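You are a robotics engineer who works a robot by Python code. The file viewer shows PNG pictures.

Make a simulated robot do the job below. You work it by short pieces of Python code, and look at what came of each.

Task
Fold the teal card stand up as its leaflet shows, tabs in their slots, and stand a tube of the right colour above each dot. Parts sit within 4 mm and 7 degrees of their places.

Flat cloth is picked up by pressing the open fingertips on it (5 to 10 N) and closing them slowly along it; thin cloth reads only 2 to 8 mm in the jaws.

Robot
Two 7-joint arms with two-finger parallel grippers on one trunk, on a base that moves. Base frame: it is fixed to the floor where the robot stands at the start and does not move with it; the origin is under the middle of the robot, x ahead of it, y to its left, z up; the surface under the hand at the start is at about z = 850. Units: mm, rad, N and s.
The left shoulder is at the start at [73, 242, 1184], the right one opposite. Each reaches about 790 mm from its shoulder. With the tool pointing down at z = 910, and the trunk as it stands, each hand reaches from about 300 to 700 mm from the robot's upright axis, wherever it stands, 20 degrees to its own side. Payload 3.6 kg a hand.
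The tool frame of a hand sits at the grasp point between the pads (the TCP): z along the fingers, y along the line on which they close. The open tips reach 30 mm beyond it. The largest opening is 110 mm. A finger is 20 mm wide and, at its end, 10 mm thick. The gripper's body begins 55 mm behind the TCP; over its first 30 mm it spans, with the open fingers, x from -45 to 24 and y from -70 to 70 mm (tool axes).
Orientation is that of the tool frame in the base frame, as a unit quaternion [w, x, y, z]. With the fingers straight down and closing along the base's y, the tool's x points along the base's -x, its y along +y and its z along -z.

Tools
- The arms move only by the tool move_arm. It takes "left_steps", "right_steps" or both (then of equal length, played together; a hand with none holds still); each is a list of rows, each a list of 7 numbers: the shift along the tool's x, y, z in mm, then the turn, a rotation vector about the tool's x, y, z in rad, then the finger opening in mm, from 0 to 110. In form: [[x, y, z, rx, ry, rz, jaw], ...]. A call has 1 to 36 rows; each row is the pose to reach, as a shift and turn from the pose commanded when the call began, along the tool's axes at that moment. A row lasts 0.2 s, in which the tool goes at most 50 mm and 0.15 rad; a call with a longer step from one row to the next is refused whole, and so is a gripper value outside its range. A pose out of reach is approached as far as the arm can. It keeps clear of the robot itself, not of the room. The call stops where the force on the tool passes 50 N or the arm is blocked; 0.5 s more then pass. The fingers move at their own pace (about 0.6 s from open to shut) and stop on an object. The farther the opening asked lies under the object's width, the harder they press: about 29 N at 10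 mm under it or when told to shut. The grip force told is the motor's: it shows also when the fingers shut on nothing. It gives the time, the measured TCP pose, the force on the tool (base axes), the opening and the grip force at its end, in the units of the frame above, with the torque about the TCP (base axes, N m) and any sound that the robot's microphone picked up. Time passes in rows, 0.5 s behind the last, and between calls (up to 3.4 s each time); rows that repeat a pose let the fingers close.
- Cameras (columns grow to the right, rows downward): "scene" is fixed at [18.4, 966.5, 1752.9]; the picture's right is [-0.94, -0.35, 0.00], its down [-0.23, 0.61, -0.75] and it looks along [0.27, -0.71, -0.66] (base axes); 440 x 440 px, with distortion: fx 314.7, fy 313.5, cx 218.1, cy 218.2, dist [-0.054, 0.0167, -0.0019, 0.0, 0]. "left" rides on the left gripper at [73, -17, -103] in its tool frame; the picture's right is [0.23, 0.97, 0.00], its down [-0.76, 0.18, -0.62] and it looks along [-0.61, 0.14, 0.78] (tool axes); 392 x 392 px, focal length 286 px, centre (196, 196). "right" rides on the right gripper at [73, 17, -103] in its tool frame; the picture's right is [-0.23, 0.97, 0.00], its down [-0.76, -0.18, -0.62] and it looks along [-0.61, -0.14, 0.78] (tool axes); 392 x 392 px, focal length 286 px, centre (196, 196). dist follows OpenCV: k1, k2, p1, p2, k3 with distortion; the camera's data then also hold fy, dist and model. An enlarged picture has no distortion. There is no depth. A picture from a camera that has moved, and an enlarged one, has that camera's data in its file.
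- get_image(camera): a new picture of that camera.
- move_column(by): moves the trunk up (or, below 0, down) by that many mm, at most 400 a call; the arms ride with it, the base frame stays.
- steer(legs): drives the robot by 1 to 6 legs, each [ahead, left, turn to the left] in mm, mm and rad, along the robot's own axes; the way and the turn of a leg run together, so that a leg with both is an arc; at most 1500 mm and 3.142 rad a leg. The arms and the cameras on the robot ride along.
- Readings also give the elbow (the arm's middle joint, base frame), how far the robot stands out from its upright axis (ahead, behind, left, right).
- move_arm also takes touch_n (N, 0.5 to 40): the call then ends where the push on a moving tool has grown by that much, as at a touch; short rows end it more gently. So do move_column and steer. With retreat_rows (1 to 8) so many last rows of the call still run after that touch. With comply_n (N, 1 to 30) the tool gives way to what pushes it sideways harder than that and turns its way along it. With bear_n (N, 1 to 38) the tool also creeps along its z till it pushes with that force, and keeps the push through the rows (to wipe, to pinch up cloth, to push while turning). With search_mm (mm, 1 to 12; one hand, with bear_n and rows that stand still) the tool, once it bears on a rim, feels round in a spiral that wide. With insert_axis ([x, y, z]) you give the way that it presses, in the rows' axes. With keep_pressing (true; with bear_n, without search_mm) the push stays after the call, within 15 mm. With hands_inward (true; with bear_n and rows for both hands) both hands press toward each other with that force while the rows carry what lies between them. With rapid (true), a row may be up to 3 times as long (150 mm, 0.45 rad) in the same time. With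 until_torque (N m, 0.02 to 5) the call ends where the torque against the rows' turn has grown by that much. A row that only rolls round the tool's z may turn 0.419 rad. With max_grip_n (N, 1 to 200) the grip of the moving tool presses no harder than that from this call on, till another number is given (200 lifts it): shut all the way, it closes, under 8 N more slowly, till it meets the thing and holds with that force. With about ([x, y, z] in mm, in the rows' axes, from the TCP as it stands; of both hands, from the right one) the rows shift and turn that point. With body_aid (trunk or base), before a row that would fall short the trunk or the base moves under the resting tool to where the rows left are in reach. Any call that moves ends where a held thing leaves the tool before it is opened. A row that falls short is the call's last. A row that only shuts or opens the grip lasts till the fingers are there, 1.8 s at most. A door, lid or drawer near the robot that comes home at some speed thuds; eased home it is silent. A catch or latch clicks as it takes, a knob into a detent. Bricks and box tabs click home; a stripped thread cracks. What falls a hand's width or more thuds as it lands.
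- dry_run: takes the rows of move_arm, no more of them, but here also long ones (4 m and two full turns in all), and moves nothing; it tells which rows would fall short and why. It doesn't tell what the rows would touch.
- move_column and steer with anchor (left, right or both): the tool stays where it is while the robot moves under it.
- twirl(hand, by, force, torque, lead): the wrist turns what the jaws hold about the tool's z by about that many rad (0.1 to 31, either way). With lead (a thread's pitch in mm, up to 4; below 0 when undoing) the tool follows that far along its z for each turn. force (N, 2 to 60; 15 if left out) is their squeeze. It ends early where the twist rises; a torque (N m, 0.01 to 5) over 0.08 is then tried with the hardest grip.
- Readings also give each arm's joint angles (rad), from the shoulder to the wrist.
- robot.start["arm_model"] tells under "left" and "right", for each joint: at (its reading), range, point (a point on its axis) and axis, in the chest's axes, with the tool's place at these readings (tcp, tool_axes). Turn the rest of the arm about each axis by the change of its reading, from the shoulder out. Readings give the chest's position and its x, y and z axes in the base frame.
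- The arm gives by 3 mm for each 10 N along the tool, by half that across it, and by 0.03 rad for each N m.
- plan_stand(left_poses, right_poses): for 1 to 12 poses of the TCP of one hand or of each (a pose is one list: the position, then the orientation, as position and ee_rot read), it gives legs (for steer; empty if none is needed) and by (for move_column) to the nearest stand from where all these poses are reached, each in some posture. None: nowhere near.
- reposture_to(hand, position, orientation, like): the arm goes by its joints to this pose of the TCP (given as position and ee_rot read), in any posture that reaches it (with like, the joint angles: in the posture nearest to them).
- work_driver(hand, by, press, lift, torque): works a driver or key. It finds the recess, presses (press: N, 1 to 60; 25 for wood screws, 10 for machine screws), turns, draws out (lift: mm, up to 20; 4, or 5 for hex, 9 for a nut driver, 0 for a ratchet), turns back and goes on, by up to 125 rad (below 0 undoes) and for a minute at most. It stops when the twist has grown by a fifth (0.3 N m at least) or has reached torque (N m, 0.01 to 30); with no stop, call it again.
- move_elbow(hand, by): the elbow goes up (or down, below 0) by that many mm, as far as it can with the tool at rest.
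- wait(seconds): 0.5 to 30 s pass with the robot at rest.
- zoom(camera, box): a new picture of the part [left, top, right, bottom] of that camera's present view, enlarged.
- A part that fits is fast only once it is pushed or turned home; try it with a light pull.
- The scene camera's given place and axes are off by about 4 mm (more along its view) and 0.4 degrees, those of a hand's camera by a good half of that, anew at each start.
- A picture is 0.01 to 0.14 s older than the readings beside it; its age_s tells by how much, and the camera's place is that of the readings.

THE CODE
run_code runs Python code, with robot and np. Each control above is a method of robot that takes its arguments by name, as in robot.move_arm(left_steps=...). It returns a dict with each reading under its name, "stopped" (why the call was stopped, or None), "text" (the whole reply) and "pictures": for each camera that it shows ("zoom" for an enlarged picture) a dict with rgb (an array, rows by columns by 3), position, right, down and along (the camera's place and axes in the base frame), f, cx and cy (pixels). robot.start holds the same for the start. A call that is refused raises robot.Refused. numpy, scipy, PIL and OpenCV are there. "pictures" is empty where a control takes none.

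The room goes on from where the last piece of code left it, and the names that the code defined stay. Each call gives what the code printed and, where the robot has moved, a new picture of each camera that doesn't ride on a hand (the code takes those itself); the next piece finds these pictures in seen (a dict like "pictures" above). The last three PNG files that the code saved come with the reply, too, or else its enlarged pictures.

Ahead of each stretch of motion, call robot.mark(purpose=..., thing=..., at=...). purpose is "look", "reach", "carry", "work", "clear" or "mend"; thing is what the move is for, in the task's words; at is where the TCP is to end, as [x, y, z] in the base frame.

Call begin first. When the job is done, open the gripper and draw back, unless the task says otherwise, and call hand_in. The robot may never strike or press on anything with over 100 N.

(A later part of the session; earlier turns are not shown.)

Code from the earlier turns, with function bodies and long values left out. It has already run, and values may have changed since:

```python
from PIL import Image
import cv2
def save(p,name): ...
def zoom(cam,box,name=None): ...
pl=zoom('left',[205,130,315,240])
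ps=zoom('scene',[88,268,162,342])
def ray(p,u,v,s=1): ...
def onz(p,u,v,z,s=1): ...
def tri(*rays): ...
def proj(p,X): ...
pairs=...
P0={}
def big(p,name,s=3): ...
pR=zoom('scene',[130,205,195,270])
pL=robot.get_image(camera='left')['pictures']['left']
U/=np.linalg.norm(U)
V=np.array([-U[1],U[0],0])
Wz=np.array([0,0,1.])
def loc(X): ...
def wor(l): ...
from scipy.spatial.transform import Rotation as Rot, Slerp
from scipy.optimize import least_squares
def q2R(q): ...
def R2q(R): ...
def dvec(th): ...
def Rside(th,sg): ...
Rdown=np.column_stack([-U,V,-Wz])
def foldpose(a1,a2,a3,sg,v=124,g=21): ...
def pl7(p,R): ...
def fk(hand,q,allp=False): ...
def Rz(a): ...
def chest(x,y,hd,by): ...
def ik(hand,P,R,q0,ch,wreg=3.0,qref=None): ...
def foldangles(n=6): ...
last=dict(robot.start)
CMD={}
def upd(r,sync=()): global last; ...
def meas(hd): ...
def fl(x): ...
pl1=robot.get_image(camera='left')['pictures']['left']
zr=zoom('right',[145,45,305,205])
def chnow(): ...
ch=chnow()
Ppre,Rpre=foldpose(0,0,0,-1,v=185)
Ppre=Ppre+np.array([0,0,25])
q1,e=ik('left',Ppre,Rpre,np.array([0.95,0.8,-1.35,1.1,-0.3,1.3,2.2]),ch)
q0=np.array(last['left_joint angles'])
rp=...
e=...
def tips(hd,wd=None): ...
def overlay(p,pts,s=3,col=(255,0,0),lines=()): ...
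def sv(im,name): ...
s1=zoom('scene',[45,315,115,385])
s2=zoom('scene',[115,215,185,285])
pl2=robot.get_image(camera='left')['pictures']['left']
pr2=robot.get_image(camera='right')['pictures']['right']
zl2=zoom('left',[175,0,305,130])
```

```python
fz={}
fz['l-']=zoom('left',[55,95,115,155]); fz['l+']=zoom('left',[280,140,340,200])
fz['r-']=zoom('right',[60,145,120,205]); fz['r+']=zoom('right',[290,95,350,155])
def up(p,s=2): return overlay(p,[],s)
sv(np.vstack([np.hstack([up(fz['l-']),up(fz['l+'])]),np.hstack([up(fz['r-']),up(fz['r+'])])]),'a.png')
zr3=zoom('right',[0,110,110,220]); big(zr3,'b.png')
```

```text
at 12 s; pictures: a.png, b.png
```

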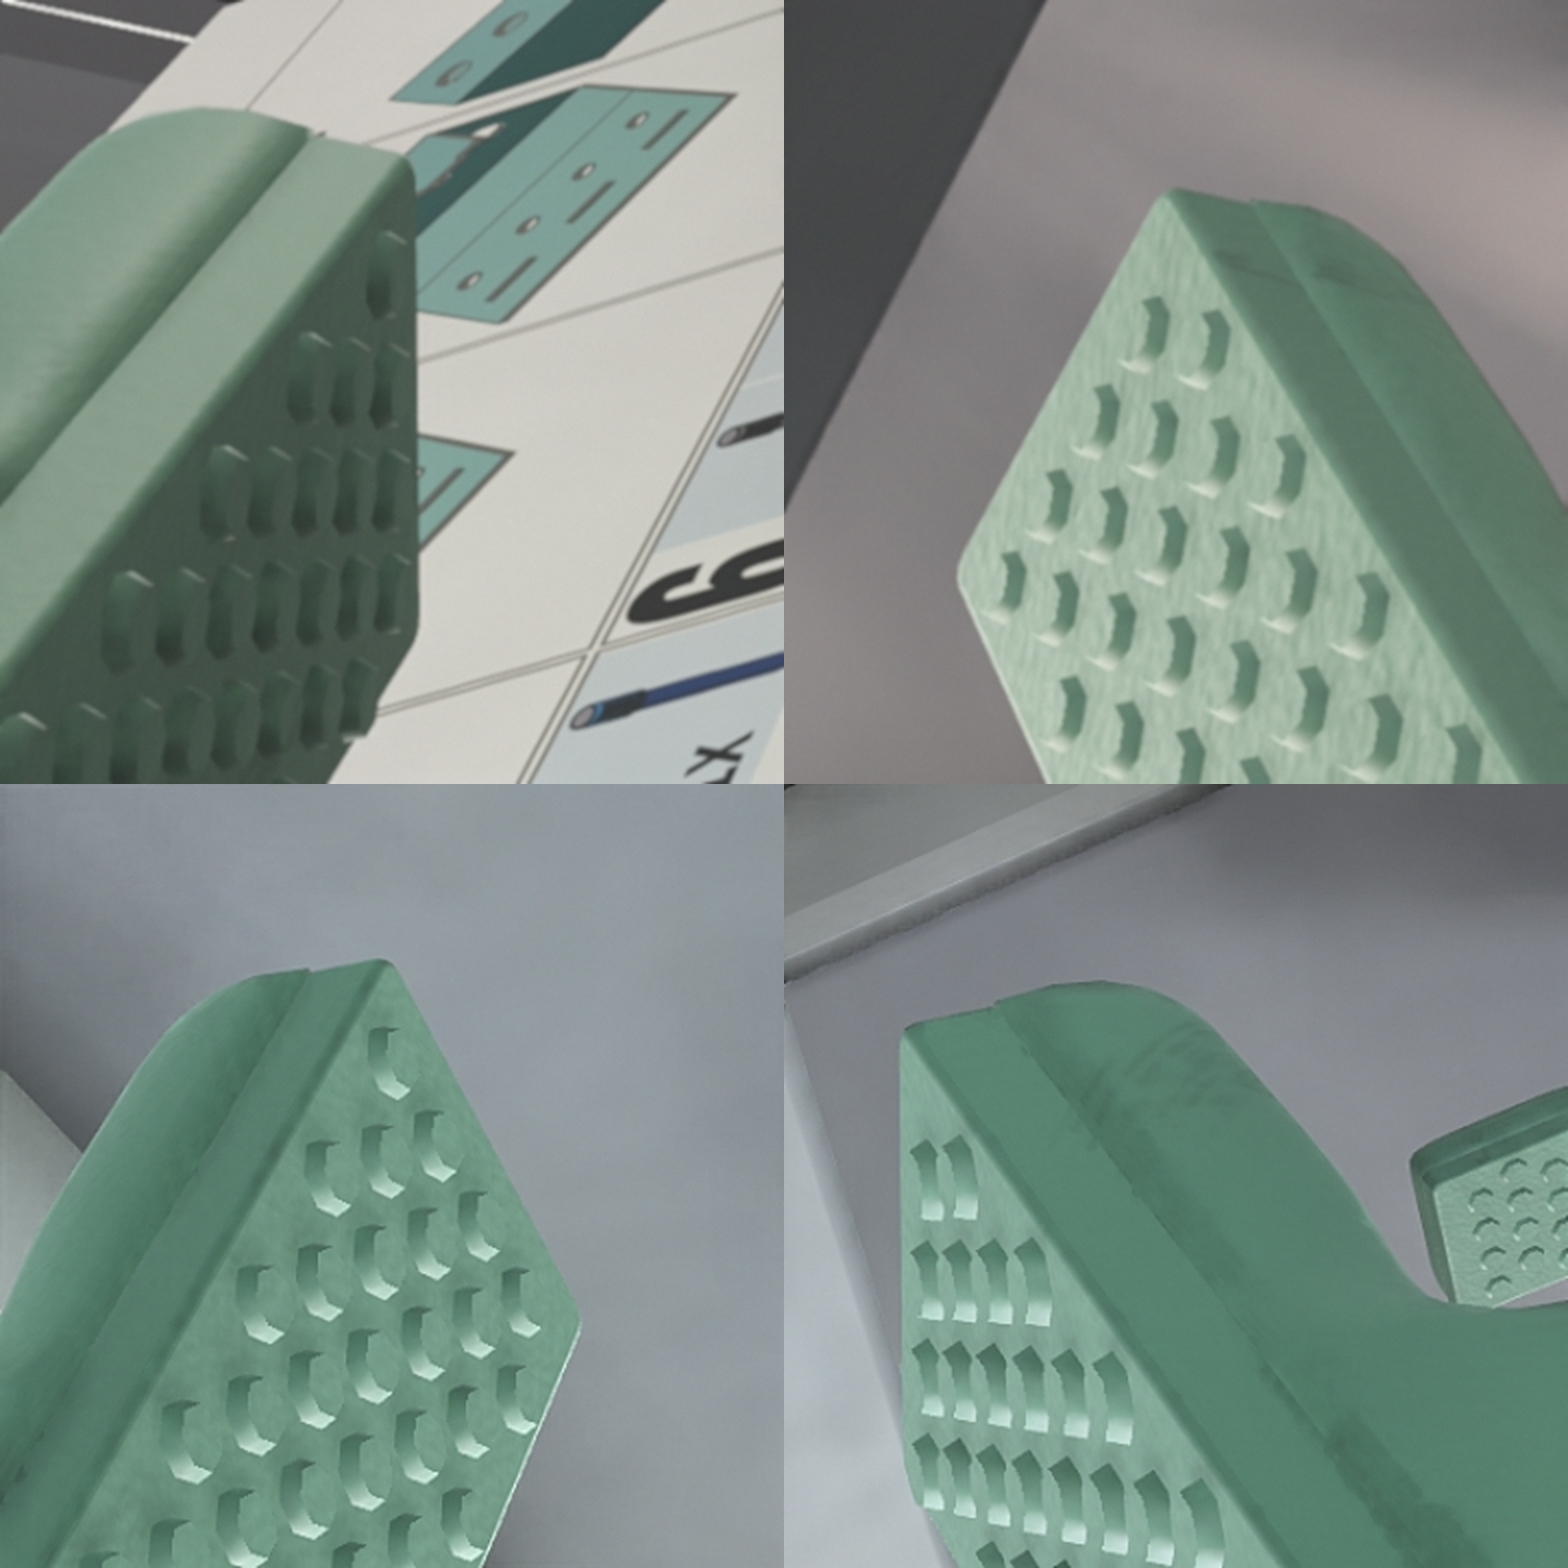

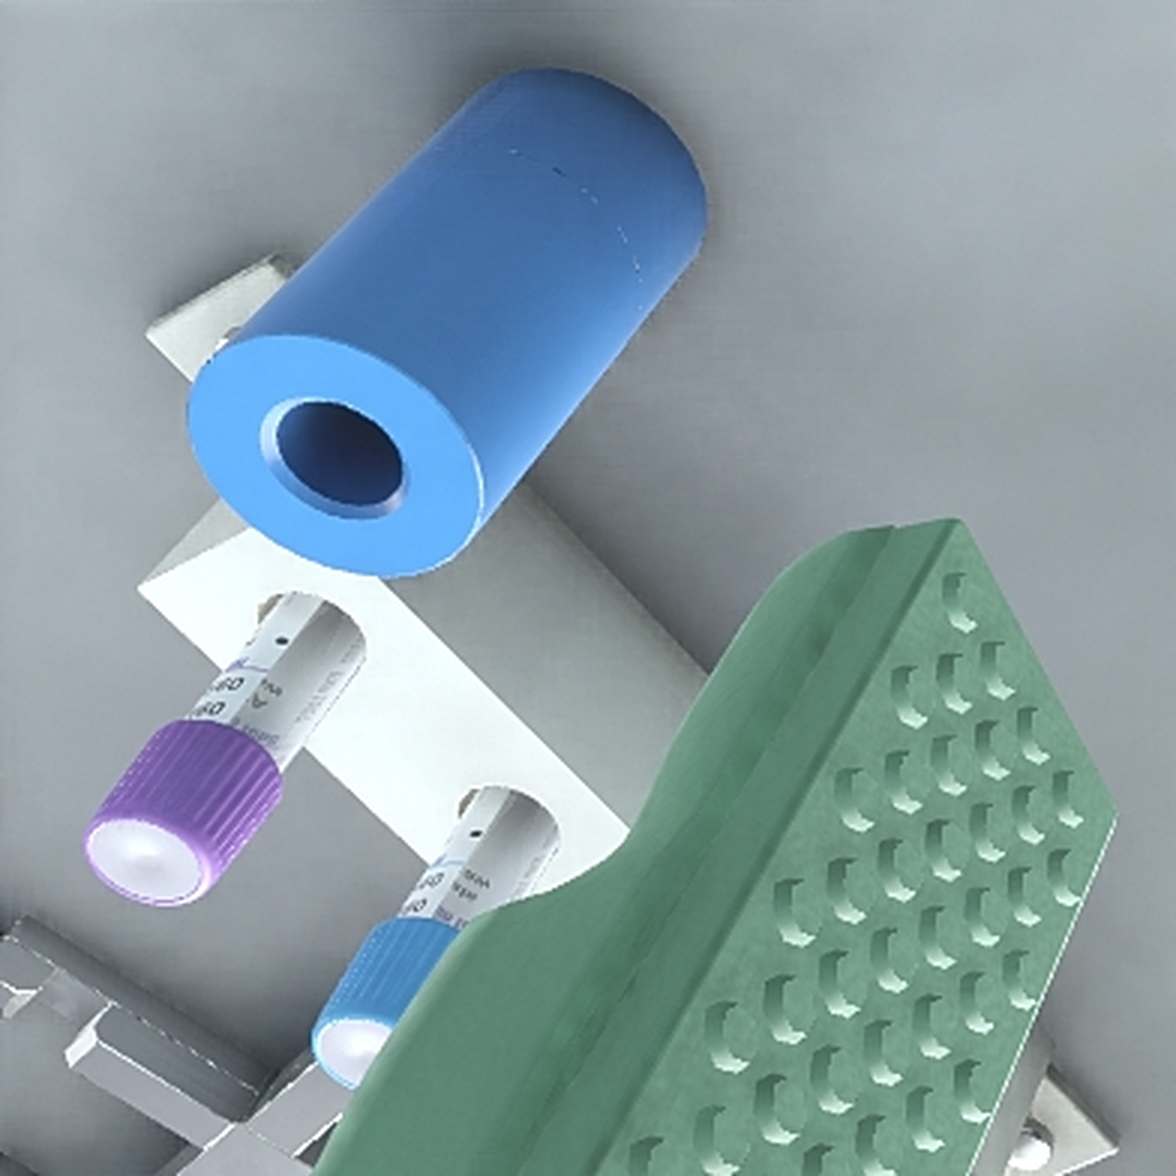

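```python
def corr(p,c):
    M=np.column_stack([p['right'],p['down'],p['along']])
    M2=M@Rot.from_rotvec(c[3:6]).as_matrix()
    q=dict(p); q['position']=np.array(p['position'])+M@c[:3]; q['right'],q['down'],q['along']=M2.T
    return q
OBS=[]  # cam, pic, name, uv (pic px), sigma px
def ob(cam,p,name,uv,s,sig): OBS.append((cam,{k:v for k,v in p.items() if k!='rgb'},name,np.array(uv,float)/s,sig))
for k,(a,b) in pairs.items():
    if k[0] in 'cs': continue
    ob('left',pl,k,a,3,1.0); ob('scene',ps,k,b,3,0.7)
for k,uv in rp.items():
    if k[0]!='c': ob('right',zr,k,uv,3,0.8)
for k,uv in {'farL':(409,1042),'H1':(513,80),'H2':(543,114),'H3':(576,158),'H4':(616,211)}.items(): ob('left',zl2,k,uv,3,1.5)
ob('right',zr3,'blue2',(335,455),3,1.5); ob('scene',pR,'blue2',(948,797),3,1); ob('left',pL,'blue2',(302,444),3,0.7)
ob('right',zr3,'purple',(147,860),3,1.5); ob('scene',pR,'purple',(860,533),3,1)
ob('right',zr3,'blue',(365,1053),3,2); ob('scene',pR,'blue',(674,519),3,1); ob('left',pL,'blue',(208,584),3,0.7)
ob('scene',pR,'grey',(493,505),3,1); ob('left',pL,'grey',(231,641),3,0.7)
FO=[] # finger corners: cam,pic,(P,R,w),sx,sy,uv,sig
def fo(cam,p,hd,sx,sy,uv,s,sig): FO.append((cam,{k:v for k,v in p.items() if k!='rgb'},(*meas(hd),last[hd+'_width']),sx,sy,np.array(uv,float)/s,sig))
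fo('left',fz['l-'],'left',1,-1,(413,158),2,3);fo('left',fz['l-'],'left',-1,-1,(420,635),2,3)
fo('left',fz['l+'],'left',1,1,(384,187),2,3);fo('left',fz['l+'],'left',-1,1,(171,578),2,3)
fo('right',fz['r-'],'right',1,-1,(392,174),2,3);fo('right',fz['r-'],'right',-1,-1,(584,539),2,3)
fo('right',fz['r+'],'right',1,1,(115,246),2,3);fo('right',fz['r+'],'right',-1,1,(119,696),2,5)
fo('scene',s1,'left',-1,1,(495,385),2,1.5);fo('scene',s1,'left',1,1,(569,392),2,1.5)
fo('scene',s2,'right',-1,-1,(1440-880,353),2,2);fo('scene',s2,'right',1,-1,(1515-880,376),2,2)
fo('right',fz['r+'],'left',1,1,(1408-784,1153-784),2,1000)
PT={k:P0[k].copy() for k in P0 if k[0] not in 'cs'}
PT.update(blue2=wor([-28,-221,66]),purple=wor([1,-276,80]),blue=wor([36,-275,80]),grey=wor([70,-273,80]))
FLAT=[k for k in PT if k in P0]
CAL={}
def BA(zc0=None):
    names=list(PT); cams=['scene','left','right']
    x0=np.r_[np.zeros(18),10,0.4,30,852.5,np.concatenate([PT[n] for n in names])]
    def f(x):
        c={n:x[6*i:6*i+6] for i,n in enumerate(cams)}; a,b,cz,zc=x[18:22]
        pts={n:x[22+3*i:25+3*i] for i,n in enumerate(names)}
        r=[]
        for cam,p,n,uv,sg in OBS: r+=list((proj(corr(p,c[cam]),pts[n])-uv)/sg)
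        for cam,p,(P,R,w),sx,sy,uv,sg in FO: r+=list((proj(corr(p,c[cam]),P+R@[sx*a,sy*(w/2+b),cz])-uv)/sg)
        for n in FLAT: r.append((pts[n][2]-zc)/0.15)
        r+=list(c['scene'][:3]/[4,4,6])+list(c['scene'][3:]/0.007)
        for n in('left','right'): r+=list(c[n][:3]/2.5)+list(c[n][3:]/0.0045)
        r+=[(a-10)/0.5,(b-0.4)/0.4,(cz-30)/0.6]
        if zc0: r.append((zc-zc0)/0.4)
        return np.array(r)
    s=least_squares(f,x0,x_scale='jac'); x=s.x
    for i,n in enumerate(cams): CAL[n]=x[6*i:6*i+6]; print(n,CAL[n][:3],np.degrees(CAL[n][3:]))
    print('finger,zc',x[18:22],'rms',np.sqrt(np.mean(s.fun**2)),'max',np.abs(s.fun).max())
    for i,n in enumerate(names): PT[n]=x[22+3*i:25+3*i]
    return s
s=BA()
for n in PT: print(n,loc(PT[n]))
print(s.fun[2*len(OBS):2*len(OBS)+2*len(FO)])
```

```text
scene [ 3.26 -0.06 -7.03] [ 0.16 -0.02  0.06]
left [-2.59 -0.62  3.97] [-0.4  -0.07  0.19]
right [ 2.11 -0.37 -4.74] [-0.03  0.17  0.02]
finger,zc [  9.8    1.07  28.87 852.41] rms 0.4535834649113295 max 1.8943196869748966
nearR [  1.31 -62.64   2.38]
nearL [ 1.6  57.19  2.41]
farR [203.94 -63.42   2.43]
farL [204.35  56.85   2.4 ]
h1 [ 46.38 -46.59   2.41]
h2 [ 46.51 -17.47   2.41]
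h3 [46.63 11.6   2.41]
h4 [46.69 40.67  2.41]
H1 [138.98 -46.8    2.4 ]
H2 [138.96 -17.79   2.41]
H3 [138.99  11.41   2.42]
H4 [139.01  40.49   2.45]
blue2 [ -29.99 -220.43   72.48]
purple [   5.86 -299.53   61.26]
blue [  33.43 -273.95   85.73]
grey [  68.42 -273.23   86.14]
[-0.    0.24 -0.28  1.02 -0.31 -0.66 -0.27 -1.13 -0.24 -0.11  0.33 -0.01  0.04  0.16  0.   -0.13  0.49 -0.4  -0.11 -0.1   0.1   0.53 -0.15  0.02  0.01  0.02]
at 12 s; pictures: none, as the robot has not moved
```

```python
JAW={'left':110,'right':110}
def rows_from(hd,poses):
    P0_,R0=CMD[hd]; rows=[]
    for P,R,j in poses:
        rows.append(fl(R0.T@(P-P0_))+fl(Rot.from_matrix(R0.T@R).as_rotvec())+[float(j)])
    return rows
def ease(n):
    t=np.arange(1,n+1)/n
    return 0.35*t+0.65*(3*t**2-2*t**3)
def seg(A,B,j0,j1,step=35,rstep=0.11,n=None,lin=False):
    (Pa,Ra),(Pb,Rb)=A,B; rv=Rot.from_matrix(Ra.T@Rb).as_rotvec()
    n=n or max(1,int(np.ceil(max(np.linalg.norm(Pb-Pa)/step,np.linalg.norm(rv)/rstep))))
    return [(Pa+(Pb-Pa)*t,Ra@Rot.from_rotvec(rv*t).as_matrix(),j0+(j1-j0)*t) for t in (np.arange(1,n+1)/n if lin else ease(n))]
def L3(v): return np.array([U,V,Wz])@np.array(v,float)
def report(r,hands):
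    print('t',r['clock'],'stopped:',r['stopped'])
    for hd in hands:
        P,R=meas(hd)
        print(' ',hd,'tcp',loc(P),'cmd',loc(CMD[hd][0]),'drot(deg)',np.degrees(L3(Rot.from_matrix(R@CMD[hd][1].T).as_rotvec())),'F',L3(last[hd+'_ft_force']),'T',L3(last[hd+'_wrist_torque']),'w',last[hd+'_width'],'g',last[hd+'_grasp_force'])
    known=('clock','left_','right_','trunk','robot x','stands','chest','stops so far')
    for l in r['text'].split('\n'):
        if not l.startswith(known) or 'mean' in l: print('  >',l)
def play(left=None,right=None,show=None,**kw):
    a={}
    if left: a['left_steps']=rows_from('left',left)
    if right: a['right_steps']=rows_from('right',right)
    r=robot.move_arm(**a,**kw); upd(r)
    for hd,ps_ in(('left',left),('right',right)):
        if ps_:
            JAW[hd]=ps_[-1][2]
            CMD[hd]=meas(hd) if r['stopped'] else (ps_[-1][0],ps_[-1][1])
    report(r,show or [hd for hd,x in(('left',left),('right',right)) if x]); return r
def goto(hd,P,R=None,j=None,step=35,rstep=0.11,n=None,lin=False,hold=0,**kw):
    R=CMD[hd][1] if R is None else R; j=JAW[hd] if j is None else j
    s_=seg(CMD[hd],(np.array(P,float),R),JAW[hd],j,step,rstep,n,lin); s_+=[s_[-1]]*hold
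    return play(**{hd:s_},**kw)
def cz(cam,box): return corr(zoom(cam,box),CAL[cam])
def cimg(cam): return corr(robot.get_image(camera=cam)['pictures'][cam],CAL[cam])
robot.mark(purpose='reach',thing='teal card stand',at=fl(wor([3.4,-20,32.4])))
r=goto('right',wor([3.4,-20,52]),Rdown,50)
pr4=robot.get_image(camera='right')['pictures']['right']
sv(overlay(corr(pr4,CAL['right']),[PT[k] for k in FLAT]+tips('right'),3),'a.png')
```

```text
t 14.8 stopped: None
  right tcp [  3.15 -19.99  54.1 ] cmd [  3.4 -20.   52. ] drot(deg) [ 0.03  0.23 -0.13] F [ 0.12  0.07 -0.8 ] T [-0.02 -0.    0.04] w 49.7 g 0.0
  > right joints allow a turn about the tool's z of: [5.585, -0.873]
at 15 s; pictures: scene, a.png
```

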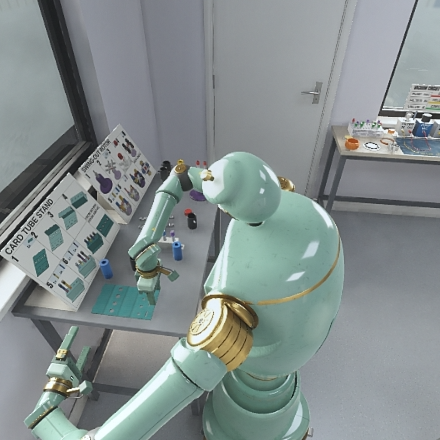

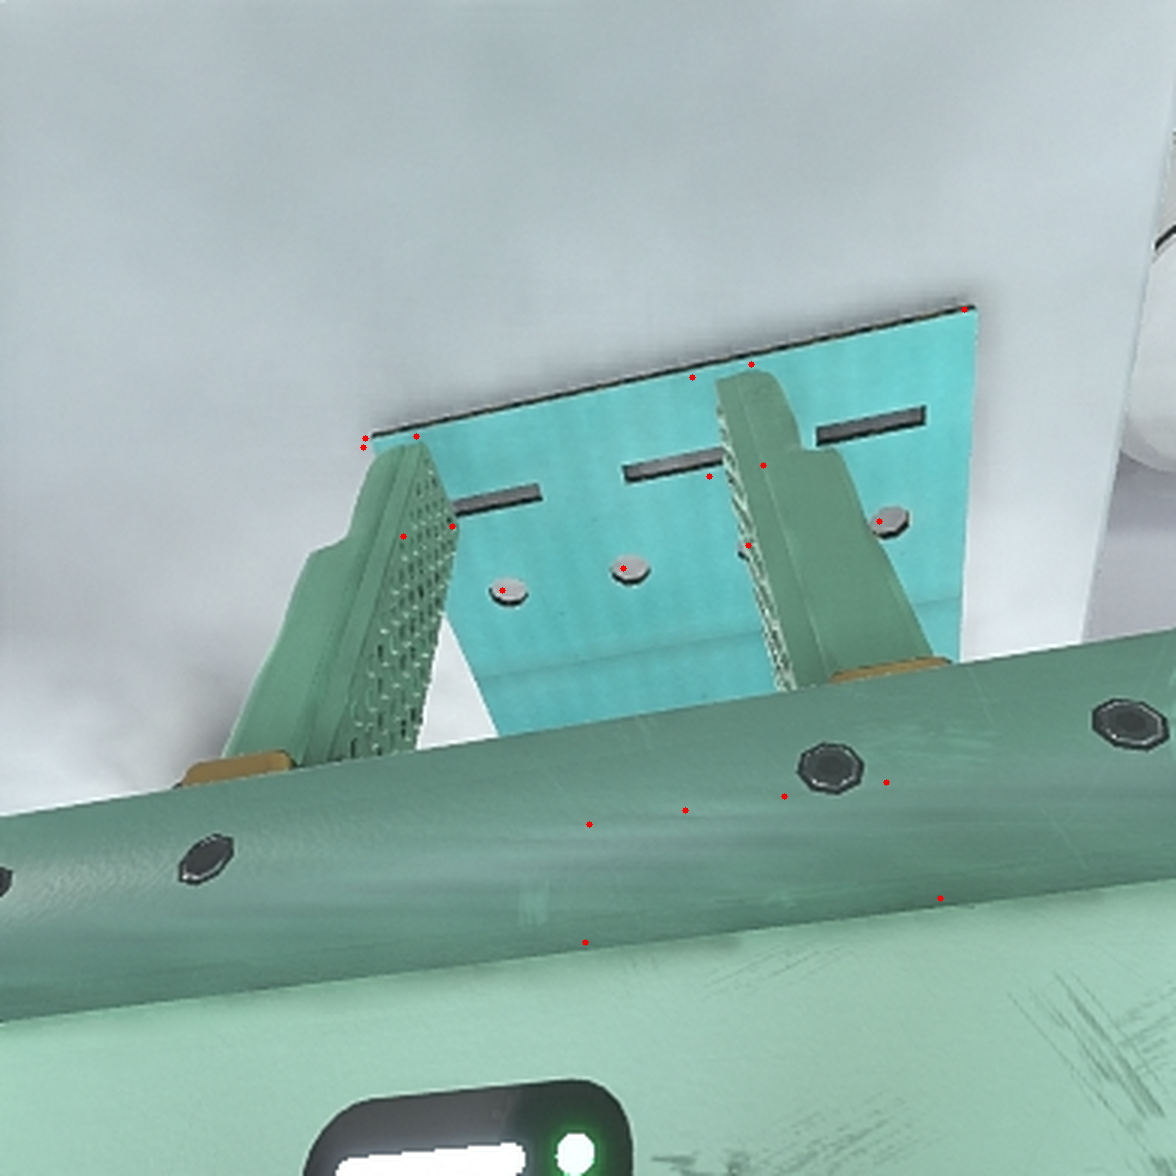

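```python
r=robot.get_image(camera='right'); print(r.keys()); print(r['text'])
pr5=r['pictures']['right']; print(pr5['position'],pr4['position'],pr5['age_s'])
sv(overlay(corr(pr5,CAL['right']),[PT[k] for k in FLAT],3),'a.png')
z5=zoom('right',[110,90,335,315]); big(z5,'b.png',4)
s5=zoom('scene',[110,255,180,325]); sv(overlay(corr(s5,CAL['scene']),tips('right'),3),'c.png')
```

```text
dict_keys(['stopped', 'text', 'taken', 'pictures'])
taken
[ 354.9  463.3 1007.5] [ 354.9  463.3 1007.5] 0.114
at 15 s; pictures: a.png, b.png, c.png
```

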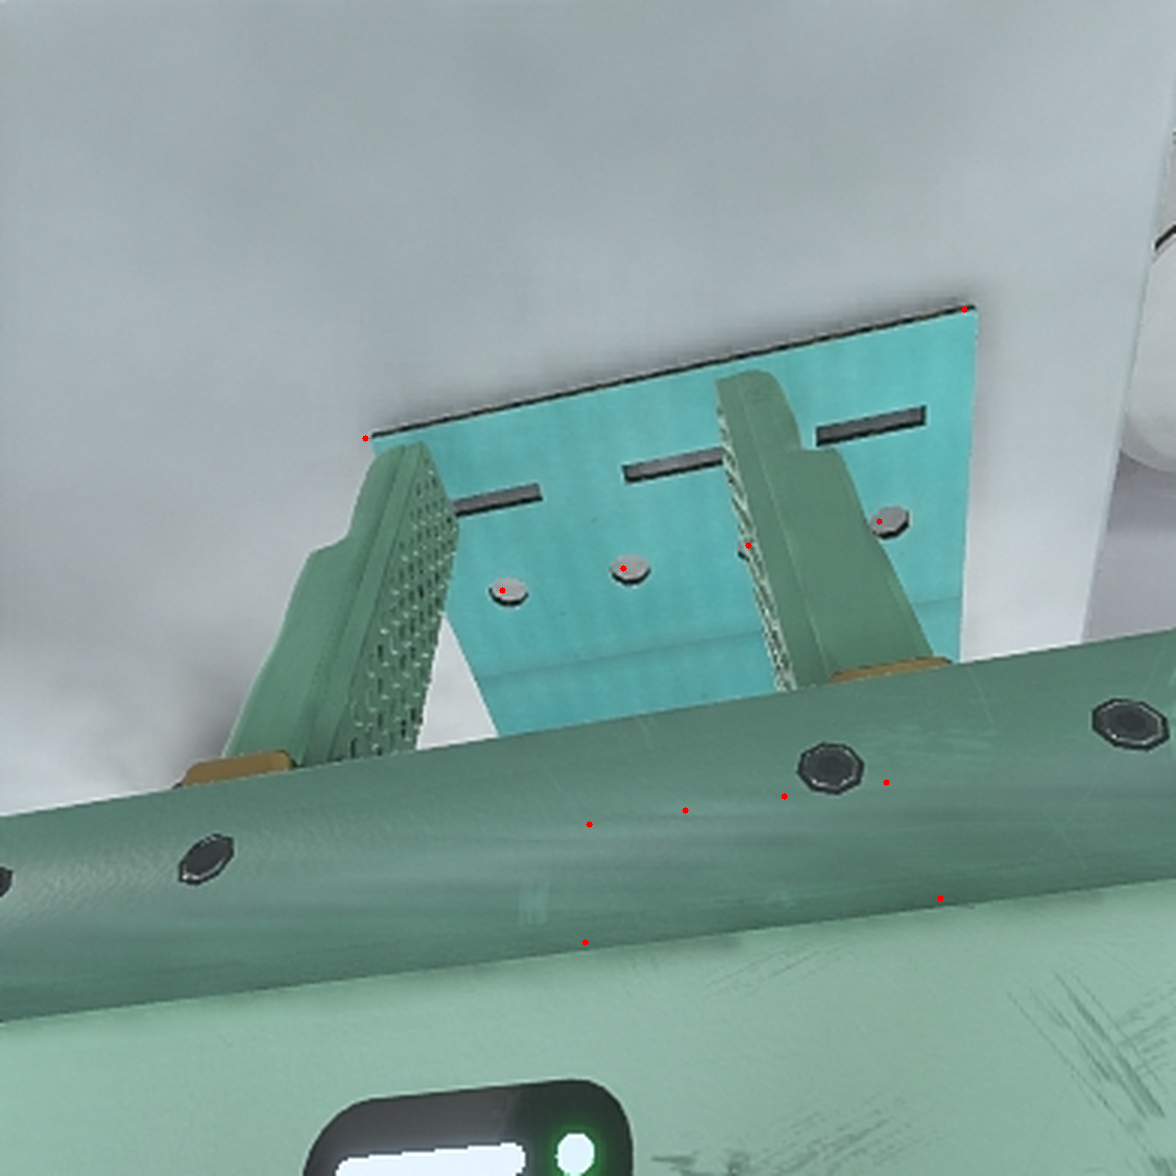

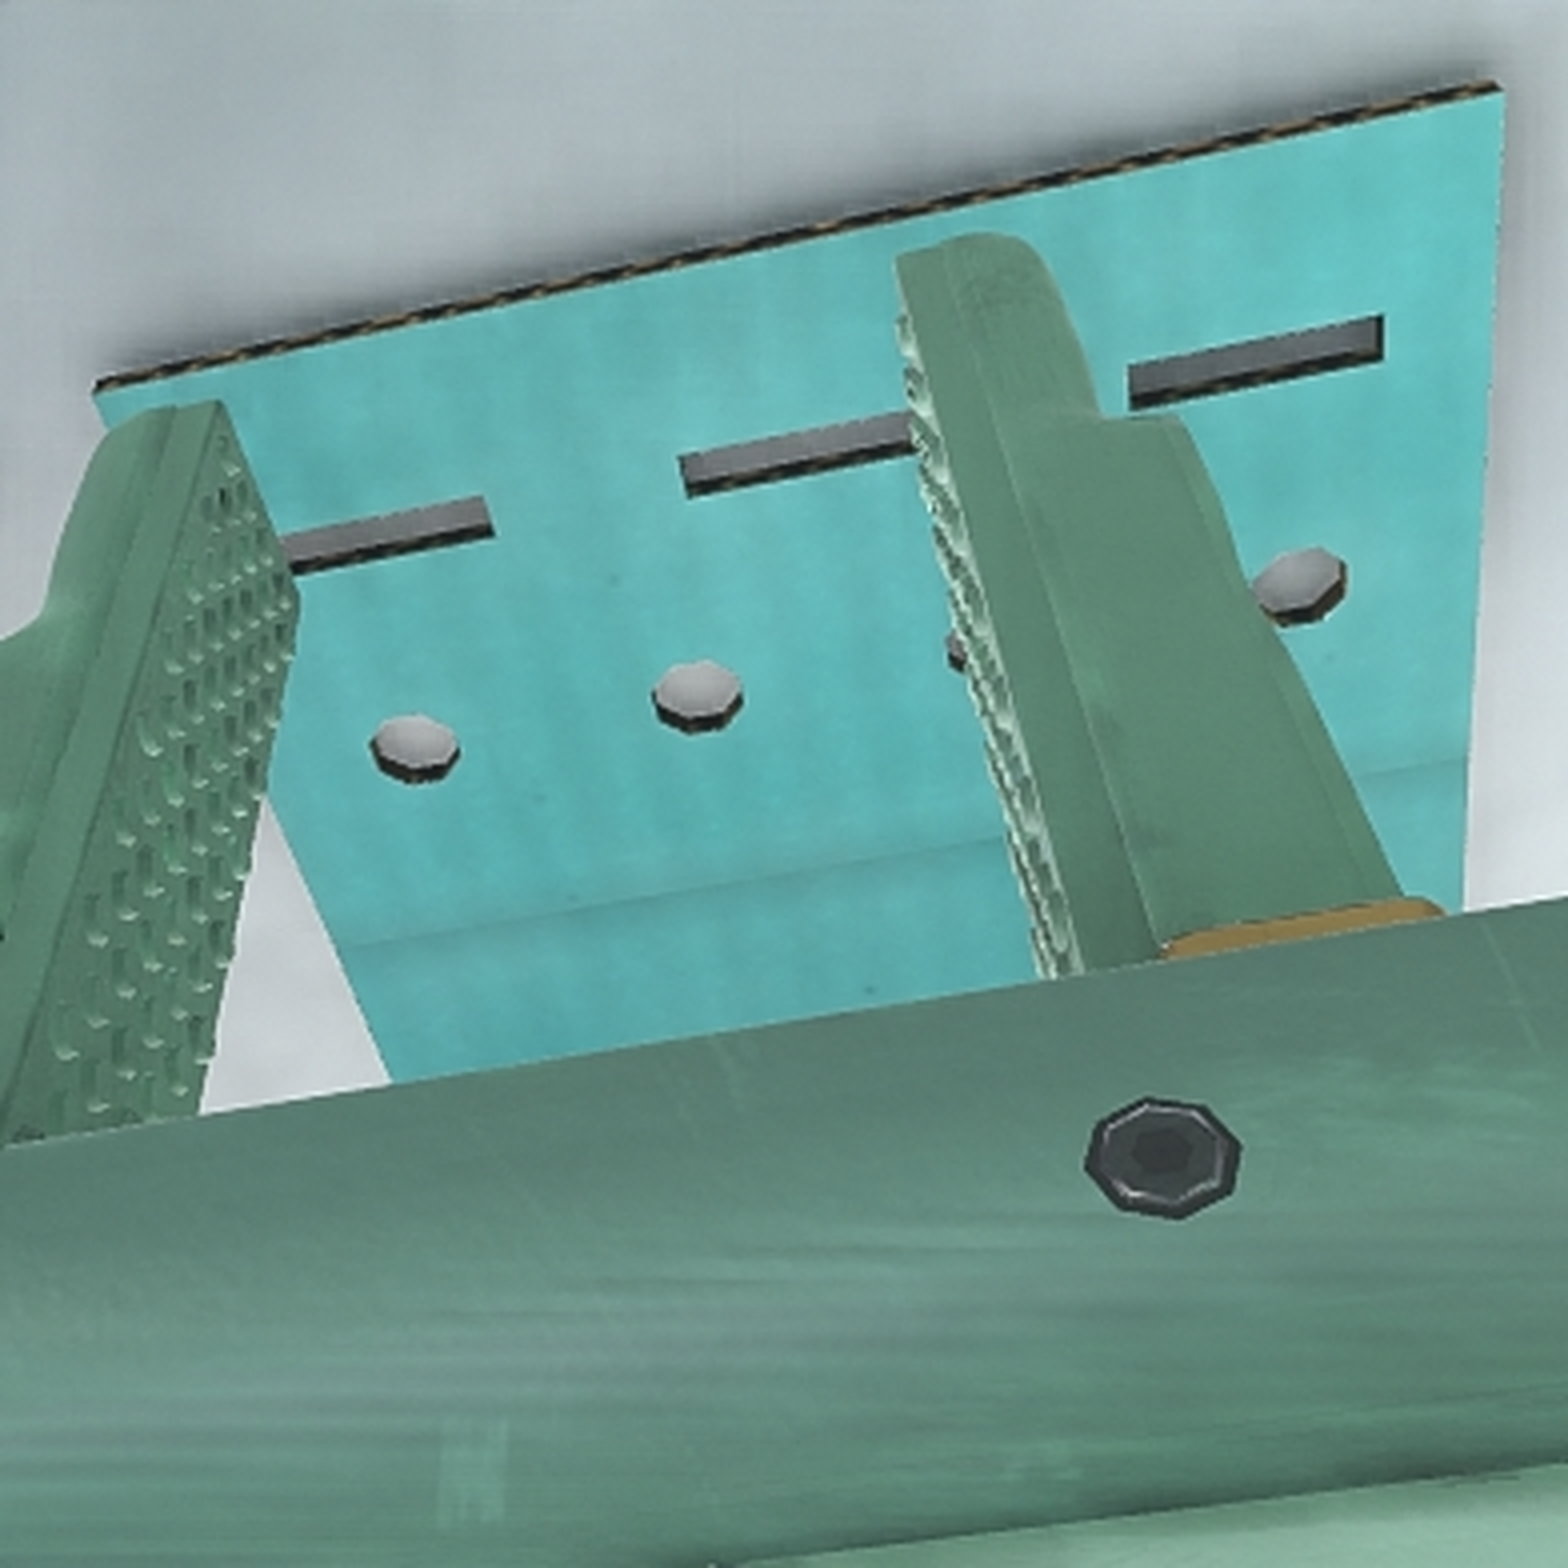

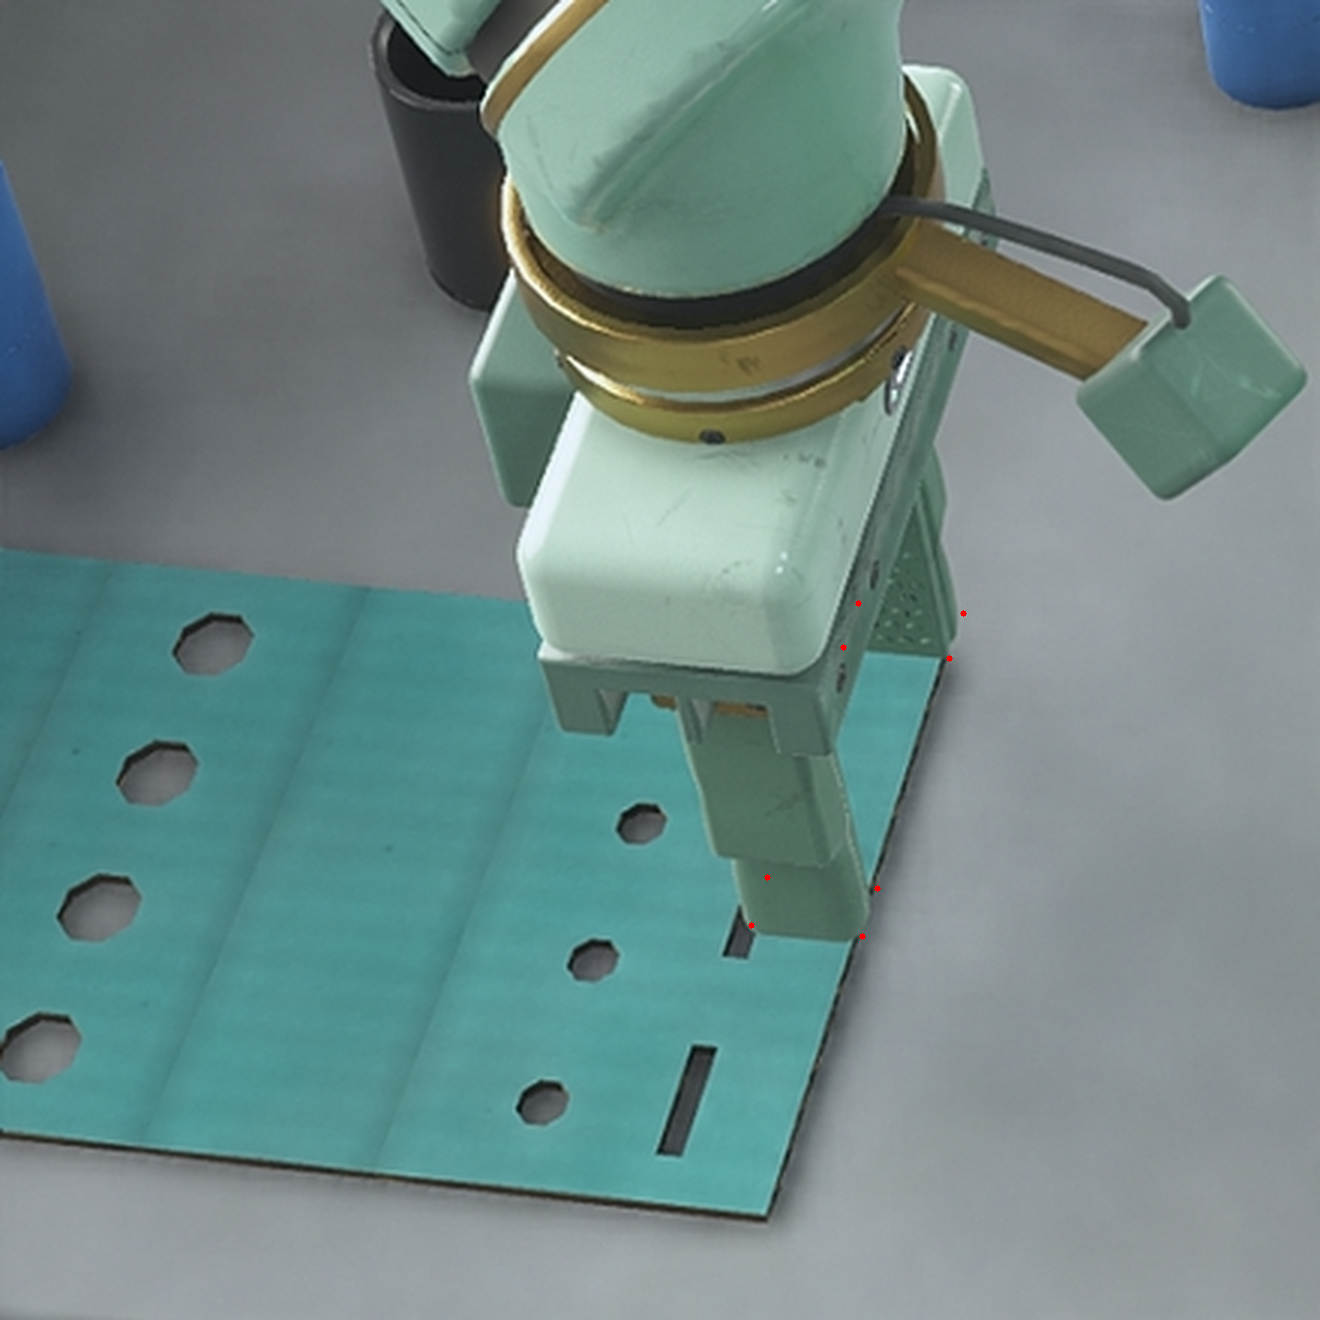

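```python
for k,uv in {'nearR':(93,396),'nearL':(1505,92),'h1':(415,749),'h2':(698,696),'h4':(1301,586)}.items(): ob('right',z5,k,uv,4,0.8)
fo('right',z5,'right',1,-1,(222,399),4,0.8);fo('right',z5,'right',-1,-1,(300,600),4,1.2);fo('right',z5,'right',1,1,(893,257),4,0.8)
fo('scene',s5,'right',1,-1,(943,658),3,1.5)
def corr(p,c):
    M=np.column_stack([p['right'],p['down'],p['along']])
    M2=M@Rot.from_rotvec(c[3:6]).as_matrix()
    q=dict(p); q['position']=np.array(p['position'])+M@c[:3]; q['right'],q['down'],q['along']=M2.T
    if len(c)>6: q['f']=p['f']*(1+c[6])
    return q
def BA(zc0=None,fs=0.01):
    names=list(PT); cams=['scene','left','right']
    x0=np.r_[np.zeros(21),10,0.4,30,852.5,np.concatenate([PT[n] for n in names])]
    def f(x):
        c={n:x[7*i:7*i+7] for i,n in enumerate(cams)}; a,b,cz,zc=x[21:25]
        pts={n:x[25+3*i:28+3*i] for i,n in enumerate(names)}
        r=[]
        for cam,p,n,uv,sg in OBS: r+=list((proj(corr(p,c[cam]),pts[n])-uv)/sg)
        for cam,p,(P,R,w),sx,sy,uv,sg in FO: r+=list((proj(corr(p,c[cam]),P+R@[sx*a,sy*(w/2+b),cz])-uv)/sg)
        for n in FLAT: r.append((pts[n][2]-zc)/0.15)
        r+=list(c['scene'][:3]/[4,4,6])+list(c['scene'][3:6]/0.007)
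        for n in('left','right'): r+=list(c[n][:3]/2.5)+list(c[n][3:6]/0.0045)
        r+=[c[n][6]/fs for n in cams]
        r+=[(a-10)/0.5,(b-0.8)/0.8,(cz-30)/0.6]
        if zc0: r.append((zc-zc0)/0.4)
        return np.array(r)
    s=least_squares(f,x0,x_scale='jac'); x=s.x
    for i,n in enumerate(cams): CAL[n]=x[7*i:7*i+7]; print(n,CAL[n][:3],np.degrees(CAL[n][3:6]),'f%',round(100*CAL[n][6],2))
    print('finger,zc',x[21:25],'cost',s.cost,'max',np.abs(s.fun).max())
    for i,n in enumerate(names): PT[n]=x[25+3*i:28+3*i]
    return s
for fs in (0.0001,0.02):
    s=BA(fs=fs)
    for n in ['nearR','nearL','farR','farL','h1','H4','blue','grey']: print(n,loc(PT[n]))
    print(s.fun[2*len(OBS)-10:2*len(OBS)+2*len(FO)])
```

```text
scene [ 4.53 -1.46 -4.3 ] [ 0.04 -0.15  0.03] f% -0.0
left [-3.06 -1.08  4.86] [-0.47  0.09  0.17] f% 0.0
right [-0.41 -0.6  -3.67] [-0.02  0.62  0.07] f% -0.0
finger,zc [  9.66   0.76  29.09 852.57] cost 107.04531767478498 max 5.910762822199658
nearR [  1.71 -62.13   2.54]
nearL [ 1.74 57.88  2.61]
farR [203.99 -62.25   2.59]
farL [204.22  57.73   2.57]
h1 [ 46.67 -45.83   2.56]
H4 [139.15  41.27   2.6 ]
blue [  34.45 -273.39   84.37]
grey [  69.17 -272.41   85.31]
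[ 0.75 -0.52 -1.38  0.04 -0.03 -0.22 -0.13 -0.01 -1.07 -0.23  0.43  0.53 -0.05  0.57 -0.58 -0.11 -0.31 -1.36  4.34  0.18  4.14 -0.12  5.46  0.81  2.79 -0.27  0.9  -1.33
 -0.05 -1.04  0.35  0.53 -0.15 -0.03  0.01  0.02 -5.79 -0.36 -3.29  0.47 -5.91 -0.27  1.68 -2.13]
scene [ 3.42 -0.85  1.62] [ 0.1  -0.06  0.03] f% -0.79
left [-3.09 -1.11  4.71] [-0.49  0.11  0.15] f% 0.09
right [-0.36 -0.74 -3.01] [-0.06  0.61  0.06] f% -0.38
finger,zc [  9.66   0.74  29.07 852.6 ] cost 105.4904274084554 max 5.9506871191271316
nearR [  1.69 -62.13   2.57]
nearL [ 1.71 57.88  2.64]
farR [204.22 -62.23   2.63]
farL [204.3   57.82   2.61]
h1 [ 46.68 -45.83   2.6 ]
H4 [139.21  41.35   2.64]
blue [  34.04 -272.85   85.49]
grey [  68.95 -272.06   86.16]
[ 0.66 -0.56 -1.22 -0.06 -0.02 -0.24 -0.11 -0.02 -1.02 -0.23  0.56  0.46  0.02  0.46 -0.67 -0.   -0.41 -1.29  4.21  0.19  4.1  -0.12  5.61  0.81  2.82 -0.23  0.89 -1.28
 -0.07 -0.99  0.32  0.76 -0.19  0.2   0.01  0.02 -5.89 -0.35 -3.32  0.49 -5.95 -0.25  1.59 -2.13]
at 15 s; pictures: none, as the robot has not moved
```

```python
P,R=meas('right'); print(R.T@(pr5['position']-P))
c1={'left':np.r_[-2.59,-0.62,3.97,np.radians([-0.4,-0.07,0.19])],'right':np.r_[2.11,-0.37,-4.74,np.radians([-0.03,0.17,0.02])]}
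def ontool(p,hd,u,v,s,ax,val):
    P,R=meas(hd); o,d=ray(p,u,v,s); o=R.T@(o-P); d=R.T@d; return o+d*(val-o[ax])/d[ax]
for nm,c in (('nom',{'left':np.zeros(6),'right':np.zeros(6)}),('ba1',c1),('ba2',CAL)):
    print(nm)
    for uv in [(206,858),(831,768),(1130,724)]: print('  R',ontool(corr(pr5,c['right']),'right',*uv,3,0,21))
    for uv in [(208,527),(686,592)]: print('  L',ontool(corr(pl2,c['left']),'left',*uv,2,0,21))
    for uv in [(222,399),(893,257),(1090,975),(10,1130)]: print('  fingers50',ontool(corr(z5,c['right']),'right',*uv,4,0,10))
```

```text
[  72.89   18.55 -103.1 ]
nom
  R [ 21.   -25.25 -62.37]
  R [ 21.    24.65 -62.47]
  R [ 21.    45.12 -62.43]
  L [ 21.   -23.95 -65.04]
  L [ 21.    32.42 -64.74]
  fingers50 [ 10.   -24.07  25.29]
  fingers50 [10.   24.81 25.23]
  fingers50 [ 10.    25.05 -44.01]
  fingers50 [ 10.   -23.68 -42.98]
ba1
  R [ 21.   -24.44 -63.78]
  R [ 21.    27.94 -63.94]
  R [ 21.    49.47 -63.92]
  L [ 21.   -25.68 -63.87]
  L [ 21.    27.57 -63.86]
  fingers50 [ 10.   -22.54  26.89]
  fingers50 [10.   28.27 26.87]
  fingers50 [ 10.    28.36 -45.1 ]
  fingers50 [ 10.   -22.35 -43.99]
ba2
  R [ 21.   -26.23 -62.49]
  R [ 21.    25.86 -62.8 ]
  R [ 21.    47.4  -62.84]
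  L [ 21.   -25.89 -63.18]
  L [ 21.    27.18 -63.2 ]
  fingers50 [ 10.   -23.75  27.52]
  fingers50 [10.   26.84 27.6 ]
  fingers50 [ 10.    26.46 -44.05]
  fingers50 [ 10.   -24.03 -42.84]
at 15 s; pictures: none, as the robot has not moved
```

```python
s=BA(fs=0.0001)
r=goto('right',wor([3.7,-20,29]),n=4,lin=True,touch_n=4)
print(r['text'])
```

```text
scene [ 4.53 -1.46 -4.3 ] [ 0.04 -0.15  0.03] f% -0.0
left [-3.06 -1.08  4.86] [-0.47  0.09  0.17] f% 0.0
right [-0.41 -0.6  -3.67] [-0.02  0.62  0.07] f% -0.0
finger,zc [  9.66   0.76  29.09 852.57] cost 107.04531767527915 max 5.910768535636919
t 16.5 stopped: stopped in row 4 (right hand): the force on the tool changed by as much as was asked; the commanded pose now lies on the row's line, as far along as the tool got
  right tcp [  2.22 -19.97  33.1 ] cmd [  2.22 -19.97  33.1 ] drot(deg) [0. 0. 0.] F [-0.39 -0.73  2.  ] T [0.   0.01 0.  ] w 49.7 g 0.1
  > right joints allow a turn about the tool's z of: [5.585, -0.873]
  > stopped in row 4 (right hand): the force on the tool changed by as much as was asked; the commanded pose now lies on the row's line, as far along as the tool got
clock: 16.5
left_position: [555.8, 704.8, 876.2]
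left_ee_rot: [-0.087, 0.089, -0.701, 0.702]
left_ft_force: [-0.3, 0.4, 0.2]
left_wrist_torque: [0.0, 0.01, -0.02]
left_width: 110.0
left_grasp_force: 0.2
left_joint angles: [0.932, 0.932, -1.363, 1.133, -0.372, 1.395, 2.108]
left_elbow: [270.6, 914.2, 1040.2]
right_position: [428.8, 462.4, 883.1]
right_ee_rot: [-0.002, -0.12, 0.993, 0.0]
right_ft_force: [-0.2, -0.8, 2.0]
right_wrist_torque: [0.0, 0.01, 0.0]
right_width: 49.7
right_grasp_force: 0.1
right_joint angles: [1.667, 0.124, -1.878, 1.782, -2.129, 1.517, -2.142]
right_elbow: [430.9, 186.6, 1162.5]
right joints allow a turn about the tool's z of: [5.585, -0.873]
trunk travel left (down, up): [-301.0, 462.0]
robot x, y, heading: [47.4, 441.9, -0.003]
stands out: [538.0, 279.0, 542.0, 314.0]
chest position: [100.4, 439.7, 1188.1]
chest axes: [[0.9891, 0.0, -0.147], [0.0, 1.0, -0.0002], [0.147, 0.0002, 0.9891]]
stops so far: 1
stopped in row 4 (right hand): the force on the tool changed by as much as was asked; the commanded pose now lies on the row's line, as far along as the tool got
at 16 s; pictures: scene
```

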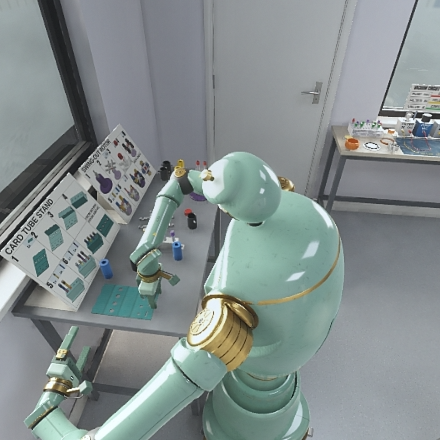

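```python
c5=corr(pr5,CAL['right'])
print('table edge',loc(onz(c5,1085,640,850,3)),loc(onz(c5,1174,90,850,3)),loc(onz(corr(zr,CAL['right']),1040,385,850,3)),loc(onz(corr(zr,CAL['right']),1172,850,850,3)))
CMD['right']=(wor([3.65,-20,33.0]),Rdown)
robot.mark(purpose='work',thing='teal card stand',at=fl(wor([3.65,34,33])))
r=goto('right',wor([3.65,34,33.0]),n=9,bear_n=6,keep_pressing=True)
pr6=cimg('right'); big(pr6,'a.png',3)
s6=cz('scene',[82,275,167,360]); big(s6,'b.png',3)
pl6=cimg('left'); big(pl6,'c.png',3)
```

```text
table edge [96.76 90.03  0.  ] [-27.59  88.72   0.  ] [79.95 91.3   0.  ] [190.33  89.26   0.  ]
t 18.7 stopped: None
  right tcp [ 1.49 34.09 32.8 ] cmd [ 3.65 34.   33.  ] drot(deg) [ 0.03  0.23 -0.13] F [ 0.27 -2.23  4.2 ] T [-0.03 -0.03  0.01] w 49.7 g 0.1
  > right joints allow a turn about the tool's z of: [5.585, -0.873]
at 19 s; pictures: scene, a.png, b.png, c.png
```

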